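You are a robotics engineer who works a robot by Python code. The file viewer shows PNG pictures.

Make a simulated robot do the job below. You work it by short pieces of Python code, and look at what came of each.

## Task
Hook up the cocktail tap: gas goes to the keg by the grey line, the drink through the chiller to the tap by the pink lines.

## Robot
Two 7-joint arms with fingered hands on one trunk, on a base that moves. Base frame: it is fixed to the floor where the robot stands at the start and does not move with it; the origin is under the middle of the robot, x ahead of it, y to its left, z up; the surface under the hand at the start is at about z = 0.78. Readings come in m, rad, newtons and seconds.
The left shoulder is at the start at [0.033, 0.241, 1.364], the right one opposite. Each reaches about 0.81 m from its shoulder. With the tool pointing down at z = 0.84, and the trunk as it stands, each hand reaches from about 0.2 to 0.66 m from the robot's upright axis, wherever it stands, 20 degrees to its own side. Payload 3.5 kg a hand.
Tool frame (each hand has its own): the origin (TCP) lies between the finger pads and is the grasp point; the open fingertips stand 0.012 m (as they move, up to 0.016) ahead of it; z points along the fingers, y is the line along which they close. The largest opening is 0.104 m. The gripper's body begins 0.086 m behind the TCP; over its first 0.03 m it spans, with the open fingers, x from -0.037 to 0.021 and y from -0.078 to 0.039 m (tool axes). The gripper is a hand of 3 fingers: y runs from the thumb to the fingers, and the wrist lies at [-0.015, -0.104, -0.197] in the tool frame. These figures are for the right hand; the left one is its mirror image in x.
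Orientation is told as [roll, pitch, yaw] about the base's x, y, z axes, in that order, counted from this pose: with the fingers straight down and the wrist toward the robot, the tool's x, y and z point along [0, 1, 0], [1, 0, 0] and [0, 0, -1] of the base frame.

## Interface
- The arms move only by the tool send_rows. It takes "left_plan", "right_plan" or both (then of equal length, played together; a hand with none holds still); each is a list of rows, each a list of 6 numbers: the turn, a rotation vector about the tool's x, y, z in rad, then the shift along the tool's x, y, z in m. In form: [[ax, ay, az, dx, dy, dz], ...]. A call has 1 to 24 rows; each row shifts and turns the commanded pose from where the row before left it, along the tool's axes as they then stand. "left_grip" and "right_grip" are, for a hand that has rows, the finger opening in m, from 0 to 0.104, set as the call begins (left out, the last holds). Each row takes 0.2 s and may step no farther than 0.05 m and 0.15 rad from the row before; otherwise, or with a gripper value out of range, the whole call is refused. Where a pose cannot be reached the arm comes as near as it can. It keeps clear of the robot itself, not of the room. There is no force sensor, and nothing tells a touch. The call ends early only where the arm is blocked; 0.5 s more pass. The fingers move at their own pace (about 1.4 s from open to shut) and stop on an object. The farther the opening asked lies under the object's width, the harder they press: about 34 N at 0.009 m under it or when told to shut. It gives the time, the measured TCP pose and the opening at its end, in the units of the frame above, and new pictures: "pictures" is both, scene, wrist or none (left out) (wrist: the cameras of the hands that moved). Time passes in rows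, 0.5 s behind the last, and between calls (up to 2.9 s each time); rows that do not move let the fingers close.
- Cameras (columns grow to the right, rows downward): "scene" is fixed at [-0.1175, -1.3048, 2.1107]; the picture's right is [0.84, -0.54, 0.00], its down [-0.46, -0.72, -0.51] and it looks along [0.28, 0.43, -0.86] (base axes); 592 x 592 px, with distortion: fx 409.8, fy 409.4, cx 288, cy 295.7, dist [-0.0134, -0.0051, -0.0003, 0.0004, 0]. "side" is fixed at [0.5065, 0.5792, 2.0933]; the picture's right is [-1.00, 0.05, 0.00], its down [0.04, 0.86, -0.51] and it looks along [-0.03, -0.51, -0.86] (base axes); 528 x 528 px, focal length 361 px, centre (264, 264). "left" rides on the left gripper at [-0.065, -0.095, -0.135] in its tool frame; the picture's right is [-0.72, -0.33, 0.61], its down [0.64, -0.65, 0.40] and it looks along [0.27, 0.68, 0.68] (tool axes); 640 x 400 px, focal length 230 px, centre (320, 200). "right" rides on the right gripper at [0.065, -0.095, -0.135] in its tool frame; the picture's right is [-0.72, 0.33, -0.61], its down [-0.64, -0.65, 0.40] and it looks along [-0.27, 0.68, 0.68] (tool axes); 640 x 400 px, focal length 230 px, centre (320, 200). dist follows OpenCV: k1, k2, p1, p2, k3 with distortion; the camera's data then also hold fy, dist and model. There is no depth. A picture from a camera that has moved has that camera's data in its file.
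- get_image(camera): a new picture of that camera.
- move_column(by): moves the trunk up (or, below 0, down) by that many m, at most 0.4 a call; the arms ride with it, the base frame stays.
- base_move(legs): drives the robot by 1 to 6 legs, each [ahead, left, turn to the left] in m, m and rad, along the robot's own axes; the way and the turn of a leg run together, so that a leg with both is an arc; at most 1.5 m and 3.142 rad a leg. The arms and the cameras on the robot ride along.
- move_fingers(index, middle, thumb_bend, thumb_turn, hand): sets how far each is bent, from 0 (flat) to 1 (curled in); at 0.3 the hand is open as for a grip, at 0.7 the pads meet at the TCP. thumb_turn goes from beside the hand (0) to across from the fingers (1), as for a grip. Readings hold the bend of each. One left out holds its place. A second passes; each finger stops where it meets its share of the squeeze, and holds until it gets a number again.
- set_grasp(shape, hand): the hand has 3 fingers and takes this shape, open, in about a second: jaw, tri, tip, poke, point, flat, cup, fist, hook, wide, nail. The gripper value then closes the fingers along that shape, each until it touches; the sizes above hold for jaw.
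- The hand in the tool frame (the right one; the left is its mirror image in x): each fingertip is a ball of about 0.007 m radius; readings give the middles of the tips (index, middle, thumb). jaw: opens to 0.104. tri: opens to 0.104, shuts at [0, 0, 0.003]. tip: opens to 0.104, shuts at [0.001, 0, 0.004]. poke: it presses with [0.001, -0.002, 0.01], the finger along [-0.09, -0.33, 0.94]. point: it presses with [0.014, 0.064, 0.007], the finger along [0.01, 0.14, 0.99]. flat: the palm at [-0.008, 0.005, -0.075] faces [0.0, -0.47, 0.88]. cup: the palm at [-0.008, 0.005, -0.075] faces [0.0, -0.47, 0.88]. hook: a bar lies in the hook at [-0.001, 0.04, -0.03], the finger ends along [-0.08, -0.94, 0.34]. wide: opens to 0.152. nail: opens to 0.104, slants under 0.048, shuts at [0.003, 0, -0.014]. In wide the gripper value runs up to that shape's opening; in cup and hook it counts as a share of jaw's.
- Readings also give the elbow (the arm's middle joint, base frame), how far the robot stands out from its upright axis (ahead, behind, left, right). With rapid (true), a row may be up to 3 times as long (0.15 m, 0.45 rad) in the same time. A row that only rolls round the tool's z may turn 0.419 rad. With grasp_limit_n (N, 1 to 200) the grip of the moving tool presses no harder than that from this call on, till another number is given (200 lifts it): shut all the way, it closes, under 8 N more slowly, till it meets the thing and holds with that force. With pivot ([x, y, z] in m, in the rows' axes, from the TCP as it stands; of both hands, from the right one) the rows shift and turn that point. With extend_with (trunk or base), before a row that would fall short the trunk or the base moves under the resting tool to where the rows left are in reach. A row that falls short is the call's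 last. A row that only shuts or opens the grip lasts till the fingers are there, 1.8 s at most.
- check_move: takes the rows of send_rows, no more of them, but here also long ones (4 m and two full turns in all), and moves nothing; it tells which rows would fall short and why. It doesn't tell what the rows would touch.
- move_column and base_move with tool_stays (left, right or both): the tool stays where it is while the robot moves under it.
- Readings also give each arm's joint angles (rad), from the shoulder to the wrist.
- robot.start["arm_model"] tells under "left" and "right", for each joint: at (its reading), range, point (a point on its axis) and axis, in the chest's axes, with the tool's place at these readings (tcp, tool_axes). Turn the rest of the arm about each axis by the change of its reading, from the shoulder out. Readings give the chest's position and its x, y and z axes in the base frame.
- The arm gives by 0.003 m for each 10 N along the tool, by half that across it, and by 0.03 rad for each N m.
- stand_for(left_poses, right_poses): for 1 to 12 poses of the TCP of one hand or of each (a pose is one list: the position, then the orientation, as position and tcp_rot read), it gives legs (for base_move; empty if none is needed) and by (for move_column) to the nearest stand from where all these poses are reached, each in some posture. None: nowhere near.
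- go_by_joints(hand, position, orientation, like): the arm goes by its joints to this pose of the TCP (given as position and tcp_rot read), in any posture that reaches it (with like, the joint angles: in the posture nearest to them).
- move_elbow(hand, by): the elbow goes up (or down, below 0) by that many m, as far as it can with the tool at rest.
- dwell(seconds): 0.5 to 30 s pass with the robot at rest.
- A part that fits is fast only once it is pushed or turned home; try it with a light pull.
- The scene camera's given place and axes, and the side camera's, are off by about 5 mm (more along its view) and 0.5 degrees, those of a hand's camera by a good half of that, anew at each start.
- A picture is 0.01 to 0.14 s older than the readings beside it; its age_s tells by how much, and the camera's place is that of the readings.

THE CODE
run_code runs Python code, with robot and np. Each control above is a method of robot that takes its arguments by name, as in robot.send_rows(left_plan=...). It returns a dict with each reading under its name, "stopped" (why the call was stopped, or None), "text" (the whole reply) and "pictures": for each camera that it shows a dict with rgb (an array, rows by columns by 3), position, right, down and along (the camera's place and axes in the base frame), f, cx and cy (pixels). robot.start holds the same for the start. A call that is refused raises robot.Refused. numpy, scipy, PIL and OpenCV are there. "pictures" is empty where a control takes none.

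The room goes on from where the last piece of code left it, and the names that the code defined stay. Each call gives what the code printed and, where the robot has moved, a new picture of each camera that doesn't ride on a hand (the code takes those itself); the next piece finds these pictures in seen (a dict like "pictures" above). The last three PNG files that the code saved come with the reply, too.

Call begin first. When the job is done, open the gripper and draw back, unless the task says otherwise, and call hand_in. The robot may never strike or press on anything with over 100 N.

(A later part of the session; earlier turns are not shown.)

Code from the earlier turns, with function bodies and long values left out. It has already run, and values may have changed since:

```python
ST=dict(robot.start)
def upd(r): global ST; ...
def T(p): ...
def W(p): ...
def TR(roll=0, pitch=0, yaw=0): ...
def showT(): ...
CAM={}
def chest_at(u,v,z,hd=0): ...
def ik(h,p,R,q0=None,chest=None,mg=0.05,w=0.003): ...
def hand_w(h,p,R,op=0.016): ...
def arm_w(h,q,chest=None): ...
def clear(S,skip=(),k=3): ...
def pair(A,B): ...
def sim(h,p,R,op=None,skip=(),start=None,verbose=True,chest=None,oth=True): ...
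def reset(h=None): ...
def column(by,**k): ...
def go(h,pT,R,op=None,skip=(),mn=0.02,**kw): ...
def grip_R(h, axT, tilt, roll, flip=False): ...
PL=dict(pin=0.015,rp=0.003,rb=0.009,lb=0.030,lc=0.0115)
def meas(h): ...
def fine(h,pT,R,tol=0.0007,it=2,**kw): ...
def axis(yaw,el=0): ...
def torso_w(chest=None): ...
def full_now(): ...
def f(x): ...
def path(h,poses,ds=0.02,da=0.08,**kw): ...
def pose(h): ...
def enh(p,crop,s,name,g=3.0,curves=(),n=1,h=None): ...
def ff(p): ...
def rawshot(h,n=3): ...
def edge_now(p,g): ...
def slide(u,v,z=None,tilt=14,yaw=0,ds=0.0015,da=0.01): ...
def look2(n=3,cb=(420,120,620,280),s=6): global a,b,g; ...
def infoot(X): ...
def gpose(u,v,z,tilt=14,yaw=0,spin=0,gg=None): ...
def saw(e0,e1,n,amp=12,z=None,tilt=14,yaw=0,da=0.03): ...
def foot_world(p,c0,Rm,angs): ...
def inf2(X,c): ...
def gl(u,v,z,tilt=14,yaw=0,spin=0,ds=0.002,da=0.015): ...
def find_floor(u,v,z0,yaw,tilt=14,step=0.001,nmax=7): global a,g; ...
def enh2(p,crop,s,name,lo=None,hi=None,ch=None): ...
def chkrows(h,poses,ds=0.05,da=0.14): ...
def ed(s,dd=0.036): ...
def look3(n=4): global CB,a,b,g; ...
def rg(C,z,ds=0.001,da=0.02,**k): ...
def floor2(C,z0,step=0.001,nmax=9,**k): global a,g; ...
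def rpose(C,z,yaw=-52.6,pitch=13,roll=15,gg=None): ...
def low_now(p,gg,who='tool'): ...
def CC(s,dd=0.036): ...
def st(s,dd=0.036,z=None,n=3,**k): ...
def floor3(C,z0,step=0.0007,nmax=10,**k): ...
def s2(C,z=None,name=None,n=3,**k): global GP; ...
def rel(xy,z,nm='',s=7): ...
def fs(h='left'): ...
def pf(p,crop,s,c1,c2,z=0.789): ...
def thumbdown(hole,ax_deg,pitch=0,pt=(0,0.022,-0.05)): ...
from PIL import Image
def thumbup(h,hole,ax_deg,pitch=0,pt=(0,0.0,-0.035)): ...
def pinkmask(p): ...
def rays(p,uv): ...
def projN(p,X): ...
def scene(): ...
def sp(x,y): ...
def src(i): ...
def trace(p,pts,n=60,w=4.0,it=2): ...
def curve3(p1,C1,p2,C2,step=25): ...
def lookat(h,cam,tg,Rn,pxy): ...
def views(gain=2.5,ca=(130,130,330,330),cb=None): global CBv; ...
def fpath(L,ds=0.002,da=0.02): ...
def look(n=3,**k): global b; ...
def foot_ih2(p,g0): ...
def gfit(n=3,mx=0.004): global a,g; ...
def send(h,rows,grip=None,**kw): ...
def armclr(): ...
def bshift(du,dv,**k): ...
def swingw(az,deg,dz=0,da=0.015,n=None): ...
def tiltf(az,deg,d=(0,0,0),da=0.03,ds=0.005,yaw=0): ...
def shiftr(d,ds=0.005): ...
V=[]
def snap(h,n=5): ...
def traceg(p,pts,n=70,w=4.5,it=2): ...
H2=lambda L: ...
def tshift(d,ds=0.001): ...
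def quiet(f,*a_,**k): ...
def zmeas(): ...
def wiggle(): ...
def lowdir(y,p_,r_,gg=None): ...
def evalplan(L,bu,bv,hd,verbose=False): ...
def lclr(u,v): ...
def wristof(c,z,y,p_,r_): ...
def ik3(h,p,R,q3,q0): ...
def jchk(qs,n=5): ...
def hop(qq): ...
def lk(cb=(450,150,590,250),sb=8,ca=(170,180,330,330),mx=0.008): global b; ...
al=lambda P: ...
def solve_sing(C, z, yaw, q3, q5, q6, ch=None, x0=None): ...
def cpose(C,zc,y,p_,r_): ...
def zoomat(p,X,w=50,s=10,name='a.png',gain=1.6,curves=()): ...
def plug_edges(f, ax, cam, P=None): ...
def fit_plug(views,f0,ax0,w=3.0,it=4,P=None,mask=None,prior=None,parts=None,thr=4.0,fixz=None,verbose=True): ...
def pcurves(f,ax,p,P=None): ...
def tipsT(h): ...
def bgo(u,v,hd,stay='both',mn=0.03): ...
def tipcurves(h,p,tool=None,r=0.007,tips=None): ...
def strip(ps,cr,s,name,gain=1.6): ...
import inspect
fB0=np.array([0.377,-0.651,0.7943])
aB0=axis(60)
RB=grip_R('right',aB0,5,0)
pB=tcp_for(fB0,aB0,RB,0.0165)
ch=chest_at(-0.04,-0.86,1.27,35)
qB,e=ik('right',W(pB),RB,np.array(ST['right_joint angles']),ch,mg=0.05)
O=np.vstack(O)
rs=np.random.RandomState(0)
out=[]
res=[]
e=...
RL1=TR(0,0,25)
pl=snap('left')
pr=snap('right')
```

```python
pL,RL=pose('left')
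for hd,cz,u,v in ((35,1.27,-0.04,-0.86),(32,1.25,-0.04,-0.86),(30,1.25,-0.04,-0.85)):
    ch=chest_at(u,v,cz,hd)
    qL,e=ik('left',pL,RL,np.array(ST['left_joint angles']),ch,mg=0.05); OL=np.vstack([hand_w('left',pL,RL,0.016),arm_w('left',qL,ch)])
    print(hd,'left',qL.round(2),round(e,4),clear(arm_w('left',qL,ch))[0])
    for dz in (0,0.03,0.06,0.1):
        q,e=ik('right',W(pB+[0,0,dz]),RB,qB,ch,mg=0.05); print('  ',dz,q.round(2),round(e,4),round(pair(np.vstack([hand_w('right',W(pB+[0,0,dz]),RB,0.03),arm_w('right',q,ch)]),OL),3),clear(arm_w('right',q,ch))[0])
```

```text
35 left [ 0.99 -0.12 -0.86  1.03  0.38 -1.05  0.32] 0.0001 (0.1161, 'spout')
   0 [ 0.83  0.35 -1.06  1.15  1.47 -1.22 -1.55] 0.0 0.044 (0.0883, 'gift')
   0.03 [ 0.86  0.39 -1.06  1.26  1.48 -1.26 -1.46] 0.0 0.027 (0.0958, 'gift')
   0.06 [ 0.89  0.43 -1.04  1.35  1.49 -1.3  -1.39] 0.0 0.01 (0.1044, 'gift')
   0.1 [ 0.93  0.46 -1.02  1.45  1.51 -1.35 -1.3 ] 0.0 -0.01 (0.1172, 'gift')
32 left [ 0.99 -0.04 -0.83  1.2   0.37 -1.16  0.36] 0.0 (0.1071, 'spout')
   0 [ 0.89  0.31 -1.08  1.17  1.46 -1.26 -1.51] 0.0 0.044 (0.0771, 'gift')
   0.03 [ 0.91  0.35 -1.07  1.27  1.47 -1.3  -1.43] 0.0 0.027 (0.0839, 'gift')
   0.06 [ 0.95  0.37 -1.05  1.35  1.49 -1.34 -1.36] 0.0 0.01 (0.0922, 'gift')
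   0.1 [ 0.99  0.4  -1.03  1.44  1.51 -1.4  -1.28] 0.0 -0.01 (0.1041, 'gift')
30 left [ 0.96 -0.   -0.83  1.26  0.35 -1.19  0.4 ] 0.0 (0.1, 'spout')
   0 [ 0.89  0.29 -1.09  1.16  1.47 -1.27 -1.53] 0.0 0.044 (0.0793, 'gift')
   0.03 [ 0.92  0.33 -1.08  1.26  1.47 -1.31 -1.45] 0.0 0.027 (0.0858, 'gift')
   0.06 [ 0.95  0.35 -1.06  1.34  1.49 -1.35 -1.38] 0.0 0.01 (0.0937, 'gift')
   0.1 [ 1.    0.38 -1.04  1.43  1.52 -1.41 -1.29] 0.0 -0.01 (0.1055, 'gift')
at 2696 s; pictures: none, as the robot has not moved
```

```python
ch=chest_at(-0.04,-0.86,1.25,32)
pL2=np.array([0.53,-0.57,0.95]); RL2=TR(0,-8,-20)
qL,e=ik('left',W(pL2),RL2,np.array(ST['left_joint angles']),ch,mg=0.05); OL=np.vstack([hand_w('left',W(pL2),RL2,0.016),arm_w('left',qL,ch)])
print(qL.round(2),e,clear(OL))
for dz in (0,0.03,0.06,0.1):
    q,e=ik('right',W(pB+[0,0,dz]),RB,qB,ch,mg=0.05); print('  ',dz,round(pair(np.vstack([hand_w('right',W(pB+[0,0,dz]),RB,0.03),arm_w('right',q,ch)]),OL),3))
go('left',pL2,RL2,ds=0.015,da=0.06)
bgo(-0.04,-0.86,32)
showT()
```

```text
[ 1.12 -0.1  -0.67  0.82  0.8  -1.   -0.42] 0.00017995489766176623 [(0.0648, 'tower'), (0.0741, 'spout'), (0.0808, 'jigger')]
   0 0.089
   0.03 0.073
   0.06 0.059
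   0.1 0.045
sim left ikerr 0.0001 [(0.0505, 'a:spout'), (0.0563, 'a:tower'), (0.0704, 'h:tower'), (0.0819, 'h:jigger')] other 0.129 q [ 1.06  0.15 -0.69  1.13  0.8  -1.08 -0.2 ]
left T [ 0.5294 -0.5708  0.9495] err mm [-0.6 -0.8 -0.5] fk [-1.6 -0.4  0.5] rot [-5. -1. -0.] open 0.0105
[(0.1076, 'table'), 'left', array([ 1.15, -0.05, -0.76,  0.9 ,  0.87, -1.01, -0.33]), np.float64(0.0001), (0.062, 'tower'), 'right', array([ 0.62,  1.14, -0.69,  2.05,  1.52, -0.77, -0.43]), np.float64(0.0), (0.1354, 'gift')]
None
base [-0.036  -0.8566] 32.3 None
left T [ 0.5259 -0.5681  0.9484] rpy [ -0.1  -7.6 -19.8] open 0.0105 q [1.162, -0.07, -0.756, 0.873, 0.862, -1.014, -0.339] elb [ 0.1317 -0.513   1.0995]
right T [ 0.4483 -0.7957  0.9612] rpy [  0.1 -15.2  90.2] open 0.0303 q [0.592, 1.133, -0.644, 2.04, 1.536, -0.789, -0.457] elb [ 0.3514 -1.2067  1.114 ]
base (array([-0.036 , -0.8566]), 0.5640000000000001) chest [-0.0082 -0.8363  1.2316] t 2700.8
at 2701 s; pictures: scene, side
```

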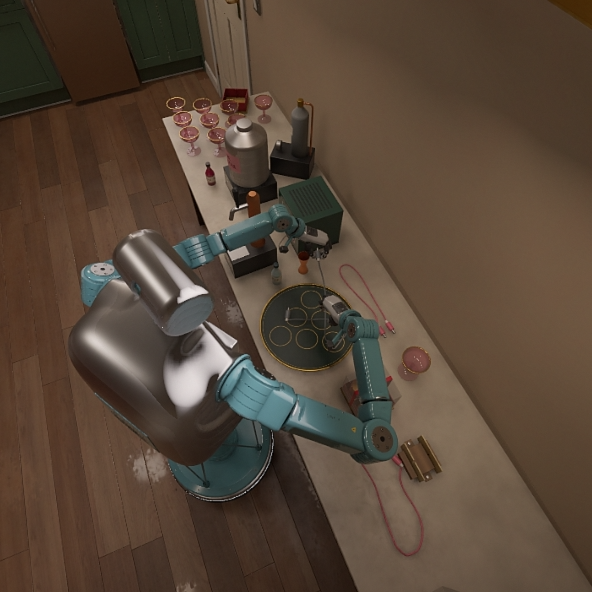

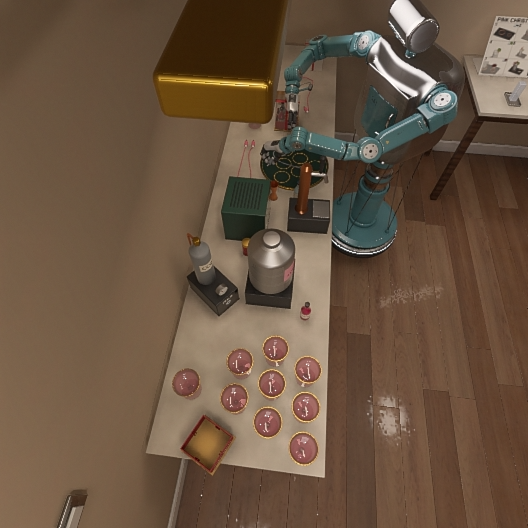

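```python
upd(robot.set_grasp(shape='tri',hand='right')); reset()
send('right',[[0]*6],grip=0.028,grasp_limit_n=3)
go('right',[0.385,-0.70,0.89],TR(0,-12,105),op=0.028)
v1=snap('right')
go('right',pB+[0,0,0.04],RB,op=0.028,mn=0.015)
v2=snap('right')
fB,aB=fit_plug([v1,v2],fB0,aB0,w=5,fixz=0.7945)
zoomat(v1,fB-0.015*aB,40,10,'a.png',1.6,pcurves(fB,aB,v1)); zoomat(v2,fB-0.015*aB,50,8,'b.png',1.6,pcurves(fB,aB,v2)); fs('right')
```

```text
sim right ikerr 0.0000 [(0.0767, 'a:gift'), (0.0791, 'h:tray'), (0.0941, 'h:table'), (0.1171, 'h:apron')] other 0.096 q [ 0.73  0.74 -0.88  1.85  1.34 -0.92 -0.55]
right T [ 0.3832 -0.7017  0.8908] err mm [-1.8 -1.7  0.8] fk [-2.8 -0.9  0.1] rot [-1. -2.  1.] open 0.0284
31 right [ 0.3511 -0.8386  1.0066]
sim right ikerr 0.0000 [(0.0313, 'h:tray'), (0.0463, 'h:table'), (0.0693, 'h:apron'), (0.0708, 'a:gift')] other 0.070 q [ 0.96  0.4  -1.08  1.37  1.5  -1.32 -1.36]
right T [ 0.3686 -0.6665  0.8388] err mm [ 0. -1.  1.] fk [-0.1 -1.4  0.1] rot [5. 5. 1.] open 0.0284
32 right [ 0.4144 -0.784   0.9726]
plug front [ 0.3764 -0.6541  0.7945] yaw 61.8 el -7.9 n 94 mad 0.23
a.png (220, 216, 300, 296) 10
b.png (228, 206, 328, 306) 8
tri 0.0284 [0.59, 0.59, 0.59, 1.0] [[0.0091, 0.0206, 0.0032], [-0.009, 0.0208, 0.0048], [-0.0004, -0.0215, 0.0021]]
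at 2708 s; pictures: scene, side, a.png, b.png
```

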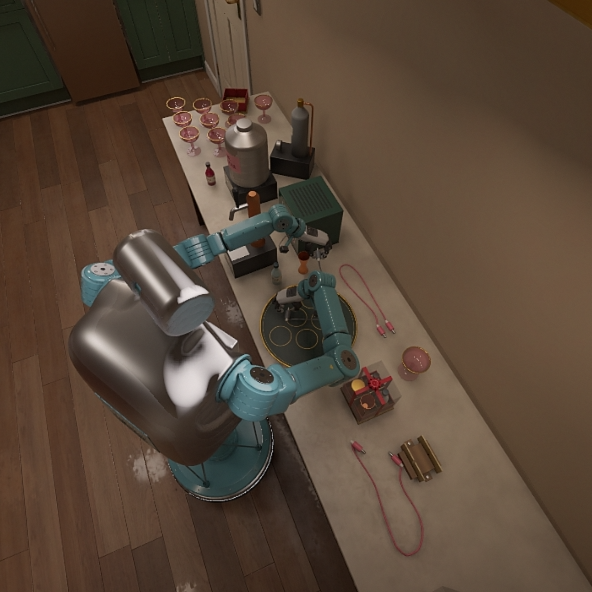

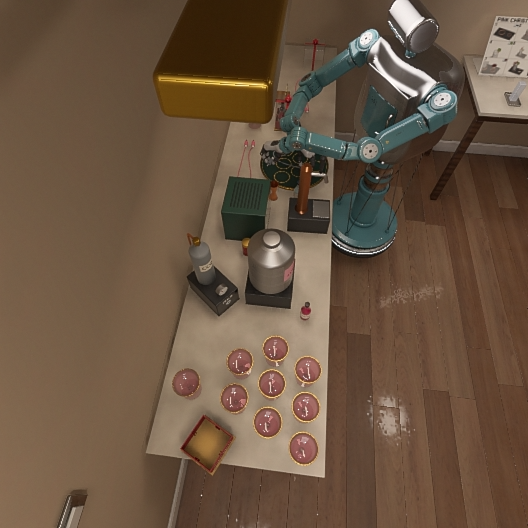

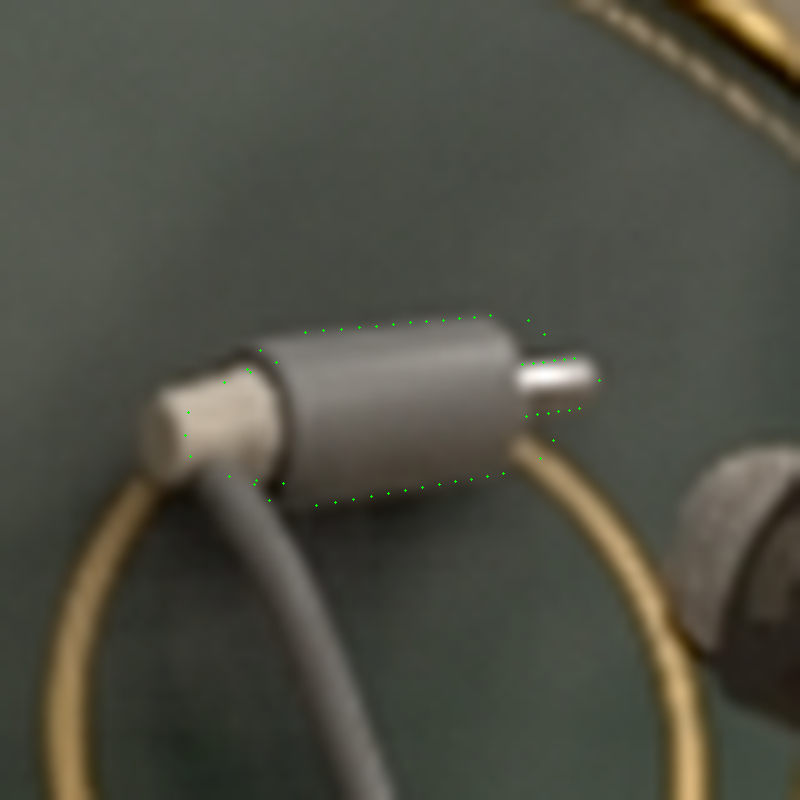

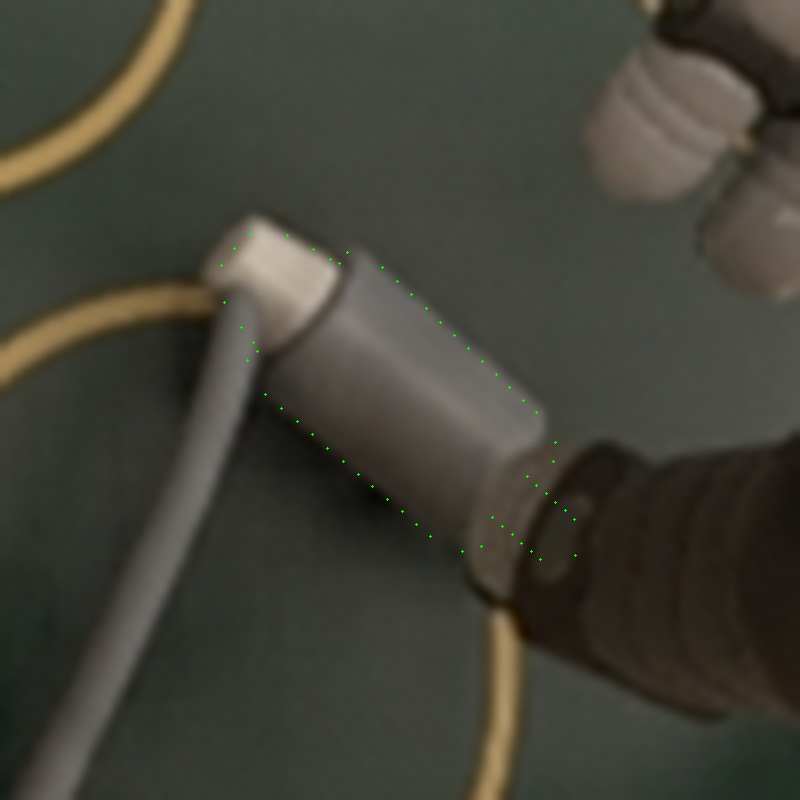

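```python
cr27=zoomat(V[27],fB-0.015*aB,40,10,'a.png',1.6,pcurves(fB,aB,V[27]))
enh(V[26],(0,180,140,270),8,'b.png',g=1.6,curves=pcurves(fB,aB,V[26]))
```

```text
a.png (376, 231, 456, 311) 10
at 2708 s; pictures: a.png, b.png
```

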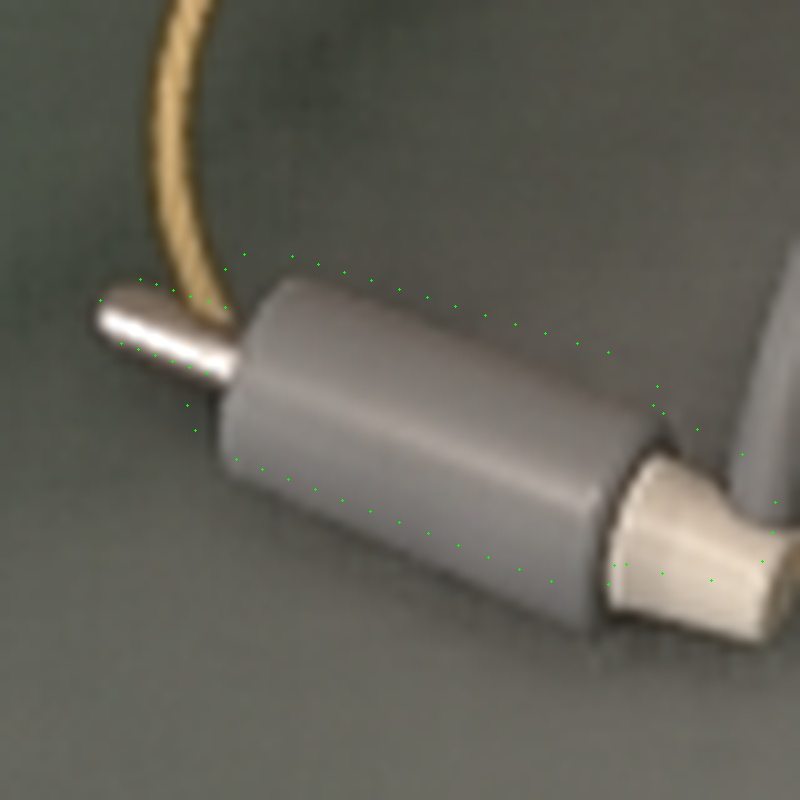

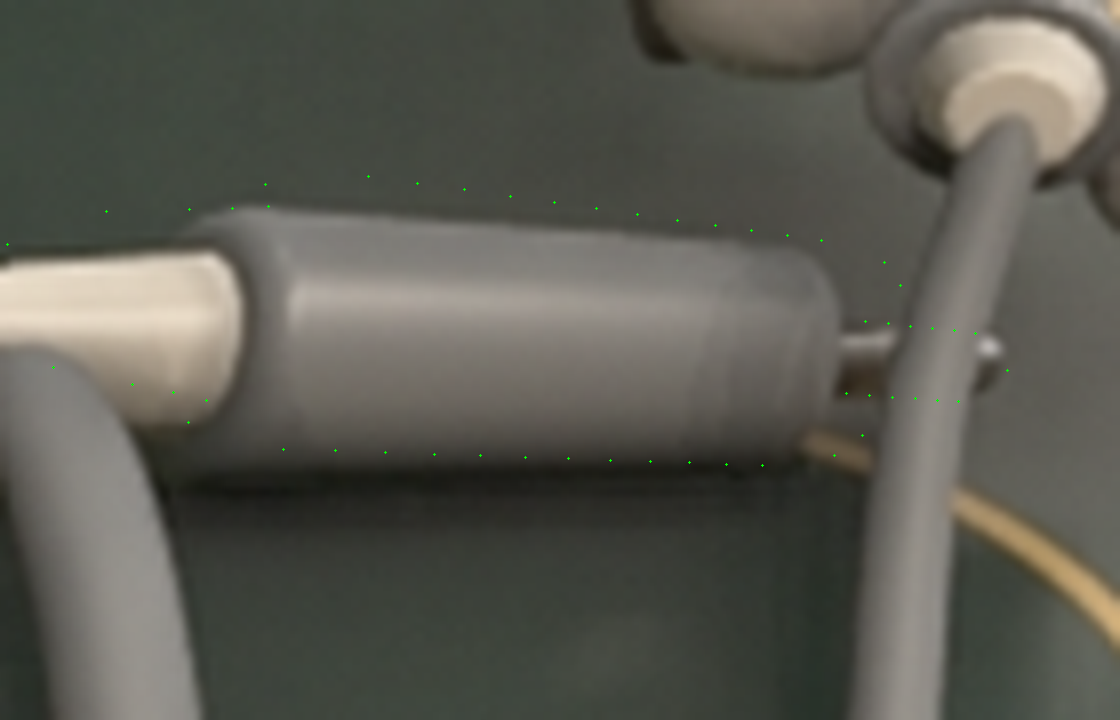

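```python
s_=inspect.getsource(fit_plug).replace('def fit_plug','def fit_flat').replace('ax+x[3]*e1+x[4]*e2','ax+x[3]*e1')
exec(s_)
PL2=dict(PL); PL2['pin']=0.0165
vs=[V[26],V[27],v1,v2]
fB,aB=fit_flat(vs,[0.3745,-0.6565,0.7945],axis(58),w=4,P=PL2,it=5)
fB2,aB2=fit_flat([v1,v2],fB,aB,w=2,P=PL2,fixz=0.7945,mask=lambda vi,X,part: vi==1 and (X-fB)@aB>-0.006)
def quad(lst,X,w,s,name,g=1.6,cv=None):
    ims=[]
    for p in lst:
        zoomat(p,X,w,s,'tmp.png',g,cv(p) if cv else ()); ims.append(Image.open('tmp.png').copy())
    n=len(ims); c=2 if n>1 else 1; r=(n+1)//2; Wd=ims[0].width; im=Image.new('RGB',(Wd*c,Wd*r))
    for i,a in enumerate(ims): im.paste(a,((i%2)*Wd,(i//2)*Wd))
    im.save(name); import os; os.remove('tmp.png')
quad(vs,fB-0.014*aB,50,6,'a.png',cv=lambda p:pcurves(fB,aB,p,PL2))
```

```text
plug front [ 0.3744 -0.6556  0.7929] yaw 58.7 el 0.0 n 183 mad 0.42
plug front [ 0.3744 -0.6573  0.7945] yaw 59.0 el 0.0 n 76 mad 0.29
tmp.png (15, 173, 115, 273) 6
tmp.png (368, 224, 468, 324) 6
tmp.png (207, 206, 307, 306) 6
tmp.png (226, 204, 326, 304) 6
at 2708 s; pictures: a.png
```

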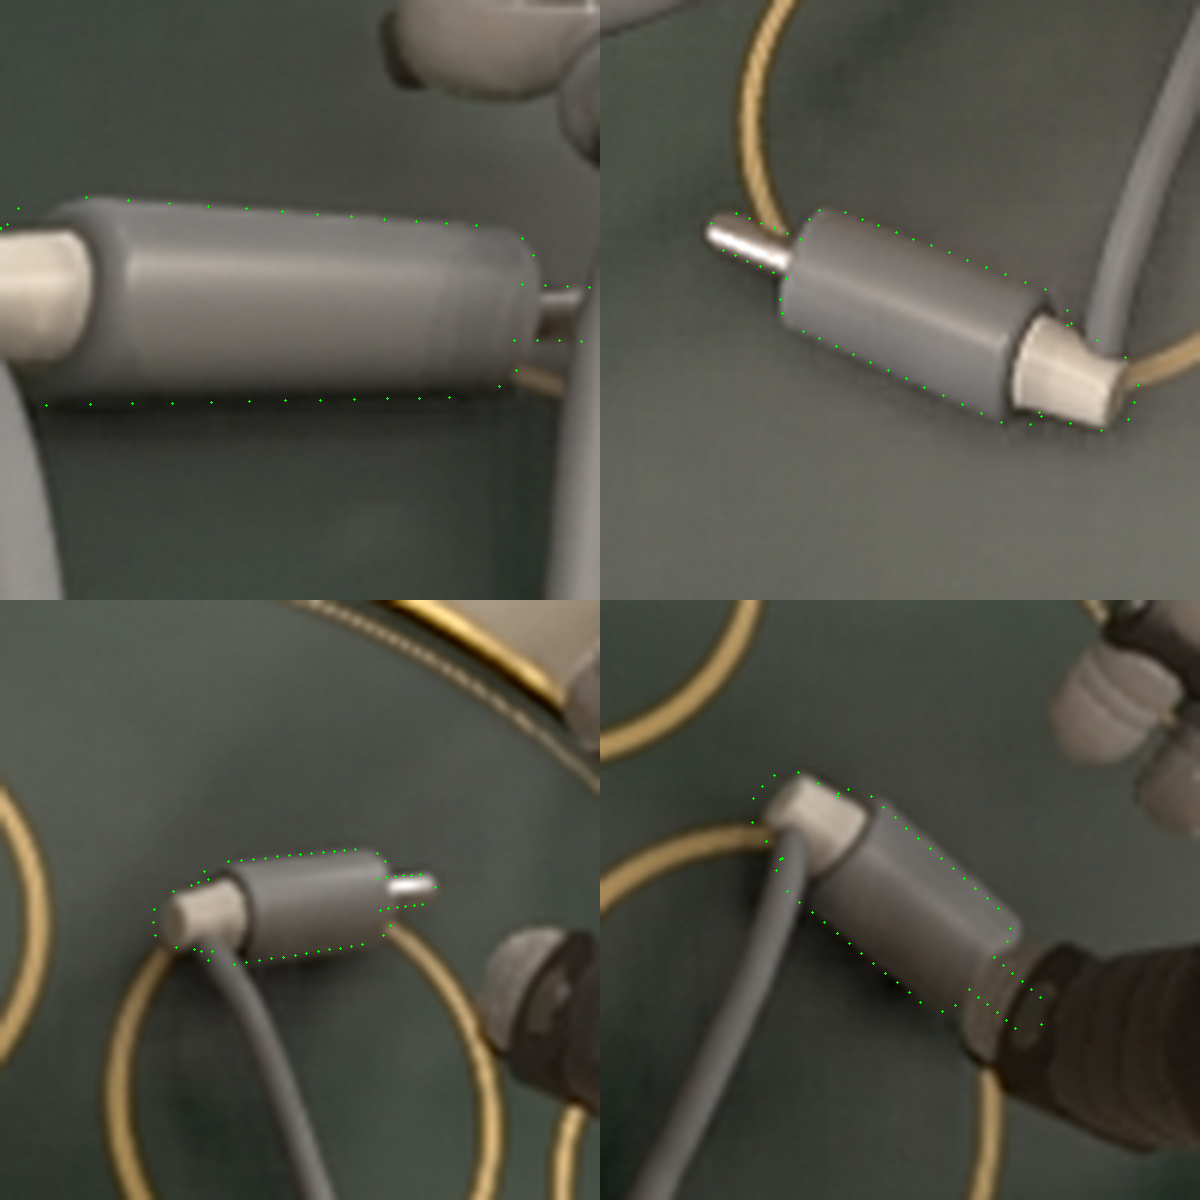

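```python
fB=np.array([0.3746,-0.6562,0.7945]); aB=axis(58.8)
RB=grip_R('right',aB,7,2); pB=fB-0.017*aB-T(RB@[0,-0.001,0.004]); print(pB)
fine('right',pB+[0,0,0.02],RB,ds=0.01)
v3=snap('right')
path('right',[(pB+[0,0,0.003],RB)],ds=0.005)
t_,Rm=meas('right'); print('meas',T(t_)-pB)
v4=snap('right')
quad([v3,v4],fB-0.02*aB,50,6,'a.png',cv=lambda p:pcurves(fB,aB,p,PL2)); fs('right')
```

```text
[ 0.3648 -0.6707  0.7985]
right T [ 0.3656 -0.6711  0.8195] err mm [ 0.8 -0.4  1. ] fk [ 1.1 -0.5 -0.2] rot [-3. -0. -7.] open 0.0284
  fine err [-1.   0.  -0.1] [1. 1. 6.]
right T [ 0.3656 -0.6711  0.8195] err mm [ 0.8 -0.4  1. ] fk [ 0.7 -1.1 -1. ] rot [-1.  1.  1.] open 0.0284
  fine err [-0.7  0.6 -0.2] [ 1. -1. -1.]
right T [ 0.363  -0.6694  0.8178] err mm [-1.8  1.3 -0.7] fk [-1.5  0.9 -2.1] rot [-1.  1.  1.] open 0.0284
33 right [ 0.4089 -0.793   0.9445]
right T [ 0.3649 -0.6697  0.7996] err mm [ 0.1  1.  -1.9] rot [-2.  1.  1.] q [0.876, 0.407, -1.068, 1.326, 1.499, -1.232, -1.457]
meas [0.     0.0005 0.0007]
34 right [ 0.409  -0.7939  0.9276]
tmp.png (238, 201, 338, 301) 6
tmp.png (252, 196, 352, 296) 6
tri 0.0284 [0.59, 0.59, 0.59, 1.0] [[0.0091, 0.0206, 0.0032], [-0.009, 0.0208, 0.0048], [-0.0004, -0.0215, 0.0021]]
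at 2712 s; pictures: scene, side, a.png
```

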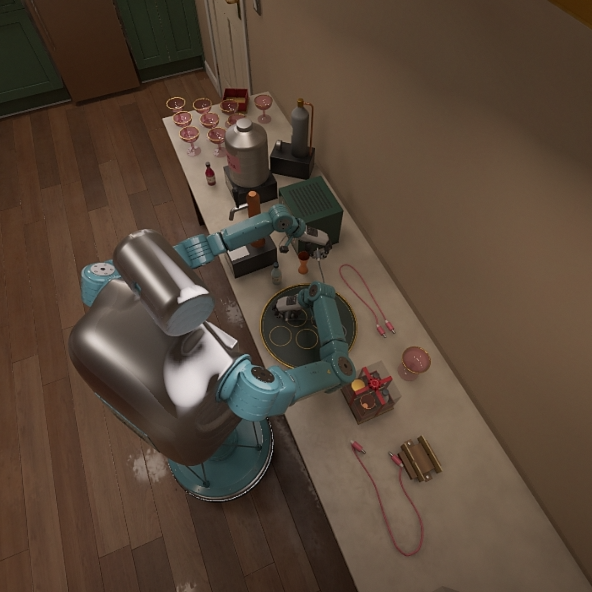

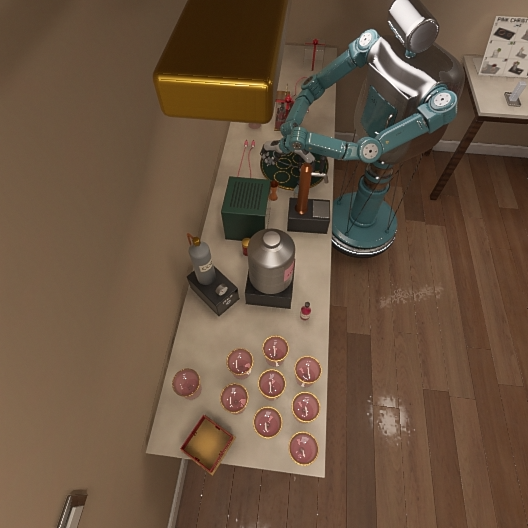

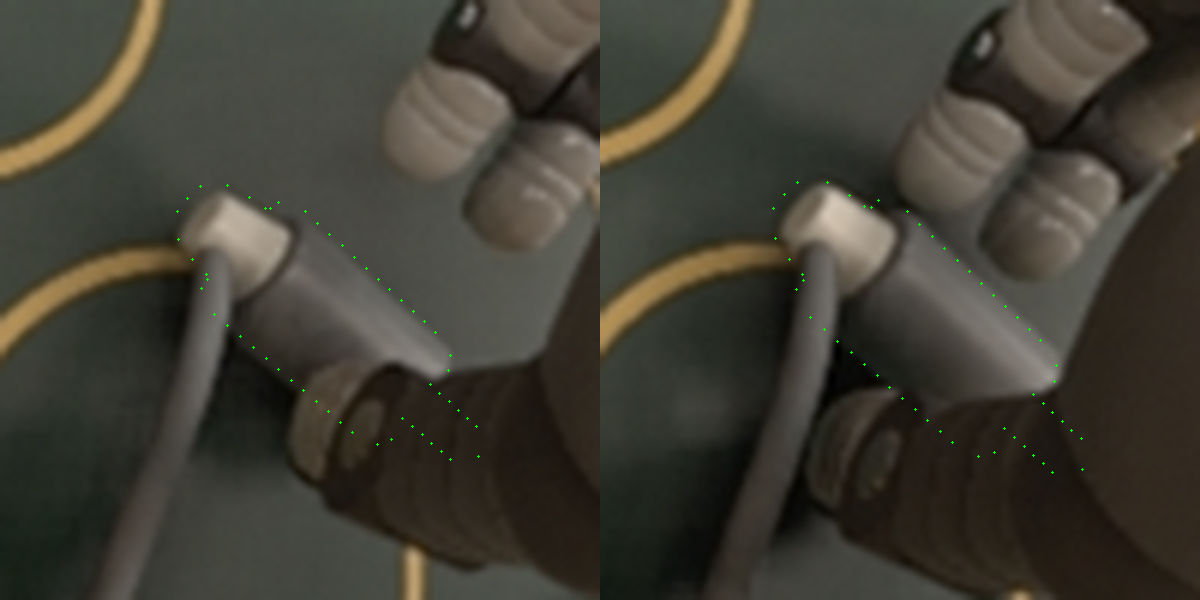

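```python
path('right',[(pB+0.0012*aB+[0,0,0.002],RB)],ds=0.005)
t_,Rm=meas('right'); print('meas',T(t_)-pB)
send('right',[[0]*6],grip=0.0,grasp_limit_n=3); upd(robot.dwell(seconds=1.0)); fs('right')
v5=snap('right')
path('right',[(pB+0.0012*aB+[0,0,0.022],RB)],ds=0.005); fs('right')
v6=snap('right')
strip([v4,v5,v6],(262,196,362,296),5,'a.png')
```

```text
right T [ 0.3641 -0.6683  0.7986] err mm [-1.3  1.4 -1.9] rot [ 0. -1.  3.] q [0.878, 0.4, -1.068, 1.321, 1.497, -1.232, -1.457]
meas [-0.0004  0.0021 -0.0001]
tri 0.011 [0.66, 0.65, 0.65, 1.0] [[0.009, 0.0118, 0.0042], [-0.0087, 0.0121, 0.0048], [0.0004, -0.0165, 0.0023]]
35 right [ 0.4088 -0.7931  0.9264]
right T [ 0.3655 -0.669   0.8194] err mm [ 0.1  0.7 -1.1] rot [ 0. -1.  3.] q [0.895, 0.422, -1.058, 1.379, 1.503, -1.258, -1.408]
tri 0.0099 [0.65, 0.65, 0.65, 1.0] [[0.0085, 0.012, 0.0054], [-0.0087, 0.0121, 0.0048], [-0.0005, -0.0167, 0.0036]]
36 right [ 0.4098 -0.794   0.9483]
at 2717 s; pictures: scene, side, a.png
```

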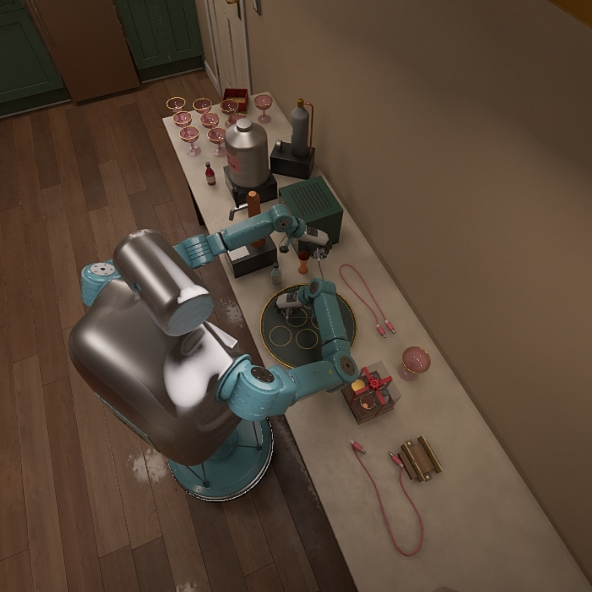

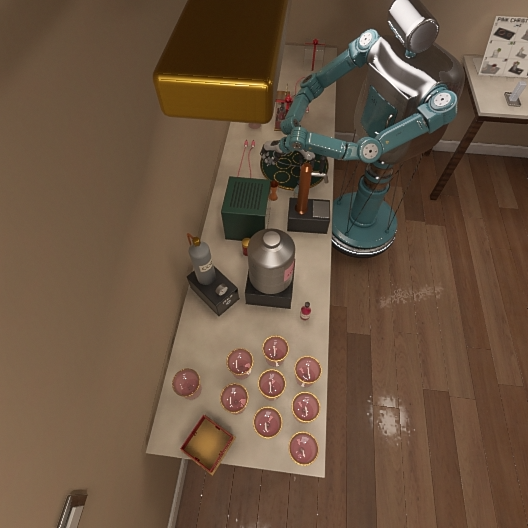

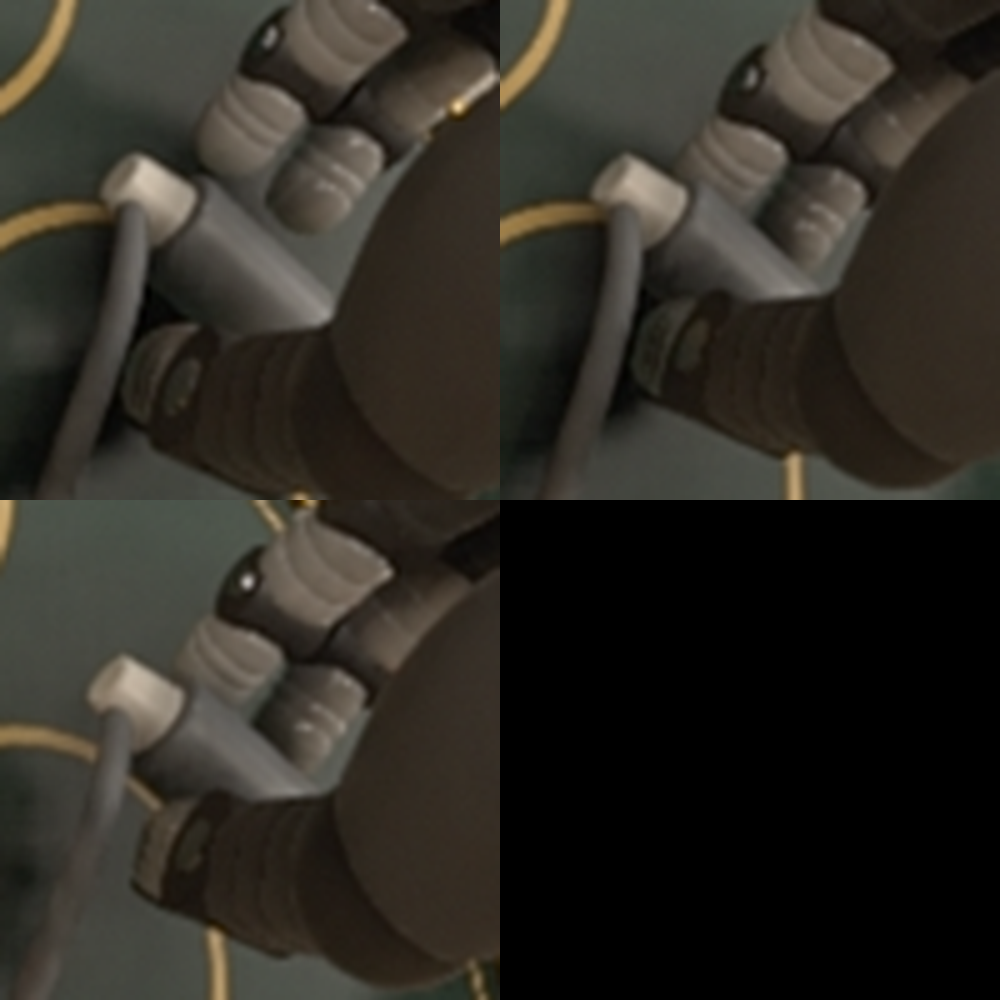

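```python
upd(robot.dwell(seconds=30)); v7=snap('right'); fs('right'); fs('left')
l7=snap('left')
strip([v6,v7],(272,206,352,286),7,'a.png'); strip([V[27],l7],(288,207,368,287),7,'b.png')
```

```text
37 right [ 0.4098 -0.7939  0.9483]
tri 0.0108 [0.65, 0.65, 0.64, 1.0] [[0.0085, 0.012, 0.0054], [-0.0077, 0.0123, 0.0047], [0.0009, -0.0173, 0.0036]]
tri 0.0105 [0.65, 0.66, 0.64, 1.0] [[-0.009, 0.012, 0.0051], [0.0085, 0.0117, 0.0049], [-0.001, -0.0172, 0.0032]]
38 left [ 0.4013 -0.5903  1.0718]
at 2748 s; pictures: scene, side, a.png, b.png
```

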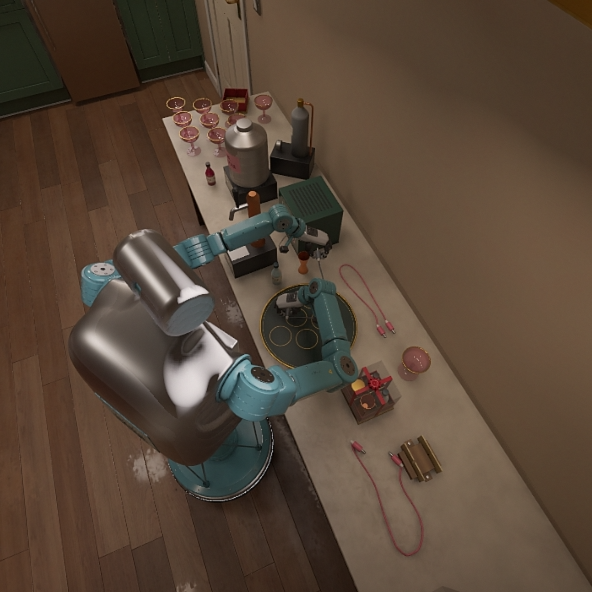

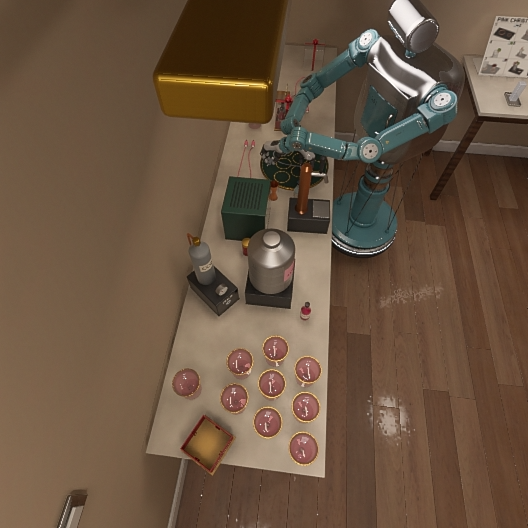

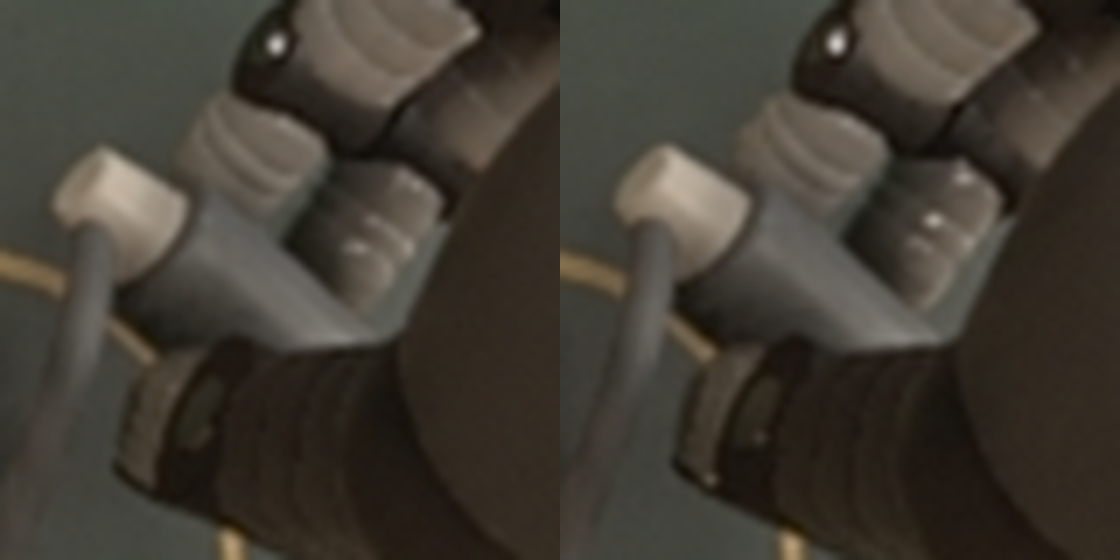

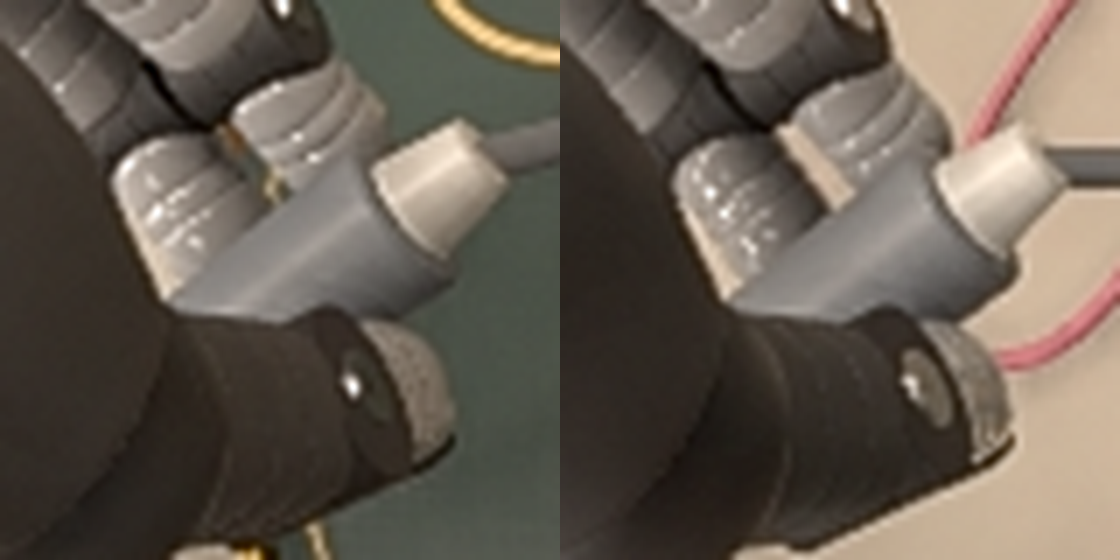

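```python
go('right',[0.365,-0.72,0.88],TR(0,-5,125),ds=0.015,da=0.08)
go('right',[0.385,-0.80,0.97],TR(0,-15,85),ds=0.02,da=0.09)
go('left',[0.46,-0.60,1.0],TR(0,-20,0),ds=0.02,da=0.08)
go('right',[0.40,-0.80,1.07],TR(0,-30,65),ds=0.02,da=0.09)
go('left',[0.40,-0.58,1.07],TR(0,-30,5),ds=0.02,da=0.08)
fs('left'); fs('right')
pl=snap('left'); pr=snap('right')
enh(pl,(0,0,640,400),2,'a.png',g=1.5); enh(pr,(0,0,640,400),2,'b.png',g=1.5)
```

```text
sim right ikerr 0.0000 [(0.0424, 'h:tray'), (0.0574, 'h:table'), (0.0686, 'a:gift'), (0.0804, 'h:apron')] other 0.105 q [ 0.81  0.68 -0.94  1.77  1.48 -1.17 -0.86]
right T [ 0.3636 -0.7183  0.8802] err mm [-1.4  1.7  0.2] fk [-0.   1.3 -0. ] rot [1. 5. 6.] open 0.0101
sim right ikerr 0.0000 [(0.0918, 'a:gift'), (0.0946, 'h:tray'), (0.1096, 'h:table'), (0.1321, 'h:gift')] other 0.113 q [ 0.48  1.22 -0.63  2.35  1.15 -0.73  0.03]
right T [ 0.3858 -0.7988  0.9697] err mm [ 0.8  1.2 -0.3] fk [ 0.3  1.2 -0. ] rot [-1. -6.  2.] open 0.0101
sim left ikerr 0.0001 [(0.0762, 'a:spout'), (0.083, 'a:tower'), (0.0862, 'h:tower'), (0.0965, 'h:spout')] other 0.106 q [ 0.81  0.06 -0.73  1.72  0.26 -1.22  0.33]
left T [ 0.4608 -0.5993  0.9978] err mm [ 0.8  0.7 -2.2] fk [ 1.5 -0.7 -0.5] rot [-4. -2.  2.] open 0.0105
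sim right ikerr 0.0245 [(0.154, 'h:gift'), (0.1679, 'a:gift'), (0.1924, 'h:tray'), (0.2074, 'h:table')] other 0.099 q [ 0.24  1.3  -0.23  2.51  0.83 -0.66  0.59]
Traceback (most recent call last):
  File "code532", line 4, in <module>
    go('right',[0.40,-0.80,1.07],TR(0,-30,65),ds=0.02,da=0.09)
    ~~^^^^^^^^^^^^^^^^^^^^^^^^^^^^^^^^^^^^^^^^^^^^^^^^^^^^^^^^
  File "code18", line 18, in go
    if E>0.004 or c<mn or po<0.015: raise RuntimeError('unsafe')
                                    ^^^^^^^^^^^^^^^^^^^^^^^^^^^^
RuntimeError: unsafe
at 2755 s; pictures: scene, side
```

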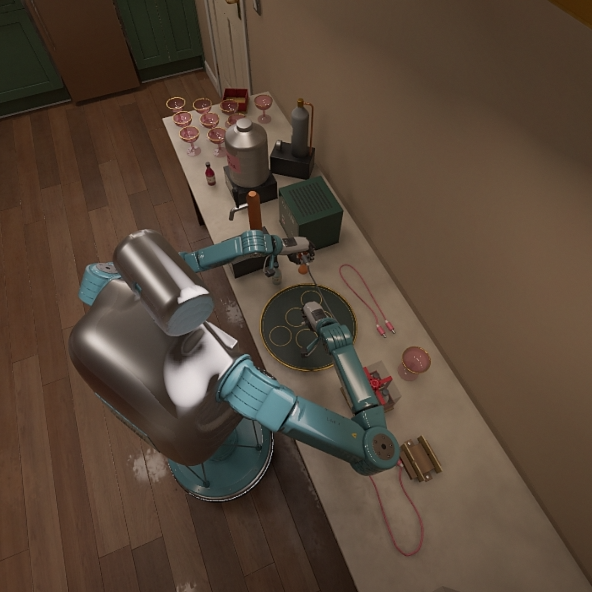

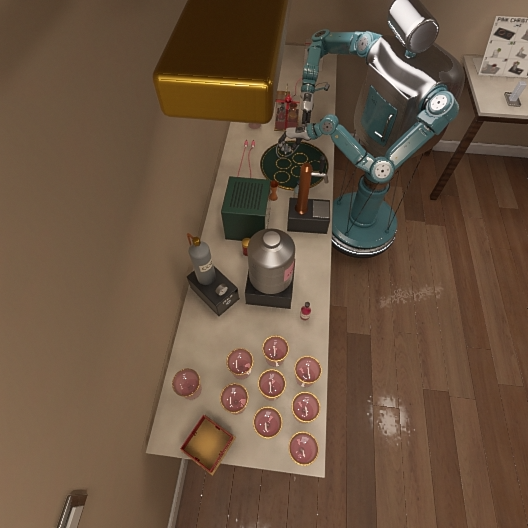

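```python
column(0.13)
showT(); print(clear(full_now()))
pl=snap('left'); pr=snap('right')
enh(pl,(0,0,640,400),2,'a.png',g=1.5); enh(pr,(0,0,640,400),2,'b.png',g=1.5)
```

```text
chest [-0.0285 -0.8493  1.3613] None
left T [ 0.4607 -0.6007  1.1285] rpy [ -0.2 -20.    0.2] open 0.0105 q [0.777, 0.024, -0.702, 1.6, 0.284, -1.161, 0.278] elb [ 0.0532 -0.5274  1.1574]
right T [ 0.3852 -0.8003  1.0989] rpy [ -0.2 -15.1  85.3] open 0.0101 q [0.478, 1.147, -0.66, 2.257, 1.199, -0.771, -0.049] elb [ 0.327  -1.2252  1.2462]
base (array([-0.0359, -0.8566]), 0.5640000000000001) chest [-0.0285 -0.8493  1.3613] t 2756.7
[(0.1343, 'spout'), (0.1731, 'tower'), (0.214, 'table')]
39 left [ 0.3251 -0.665   1.2258]
40 right [ 0.3087 -0.924   1.2083]
at 2760 s; pictures: scene, side, a.png, b.png
```

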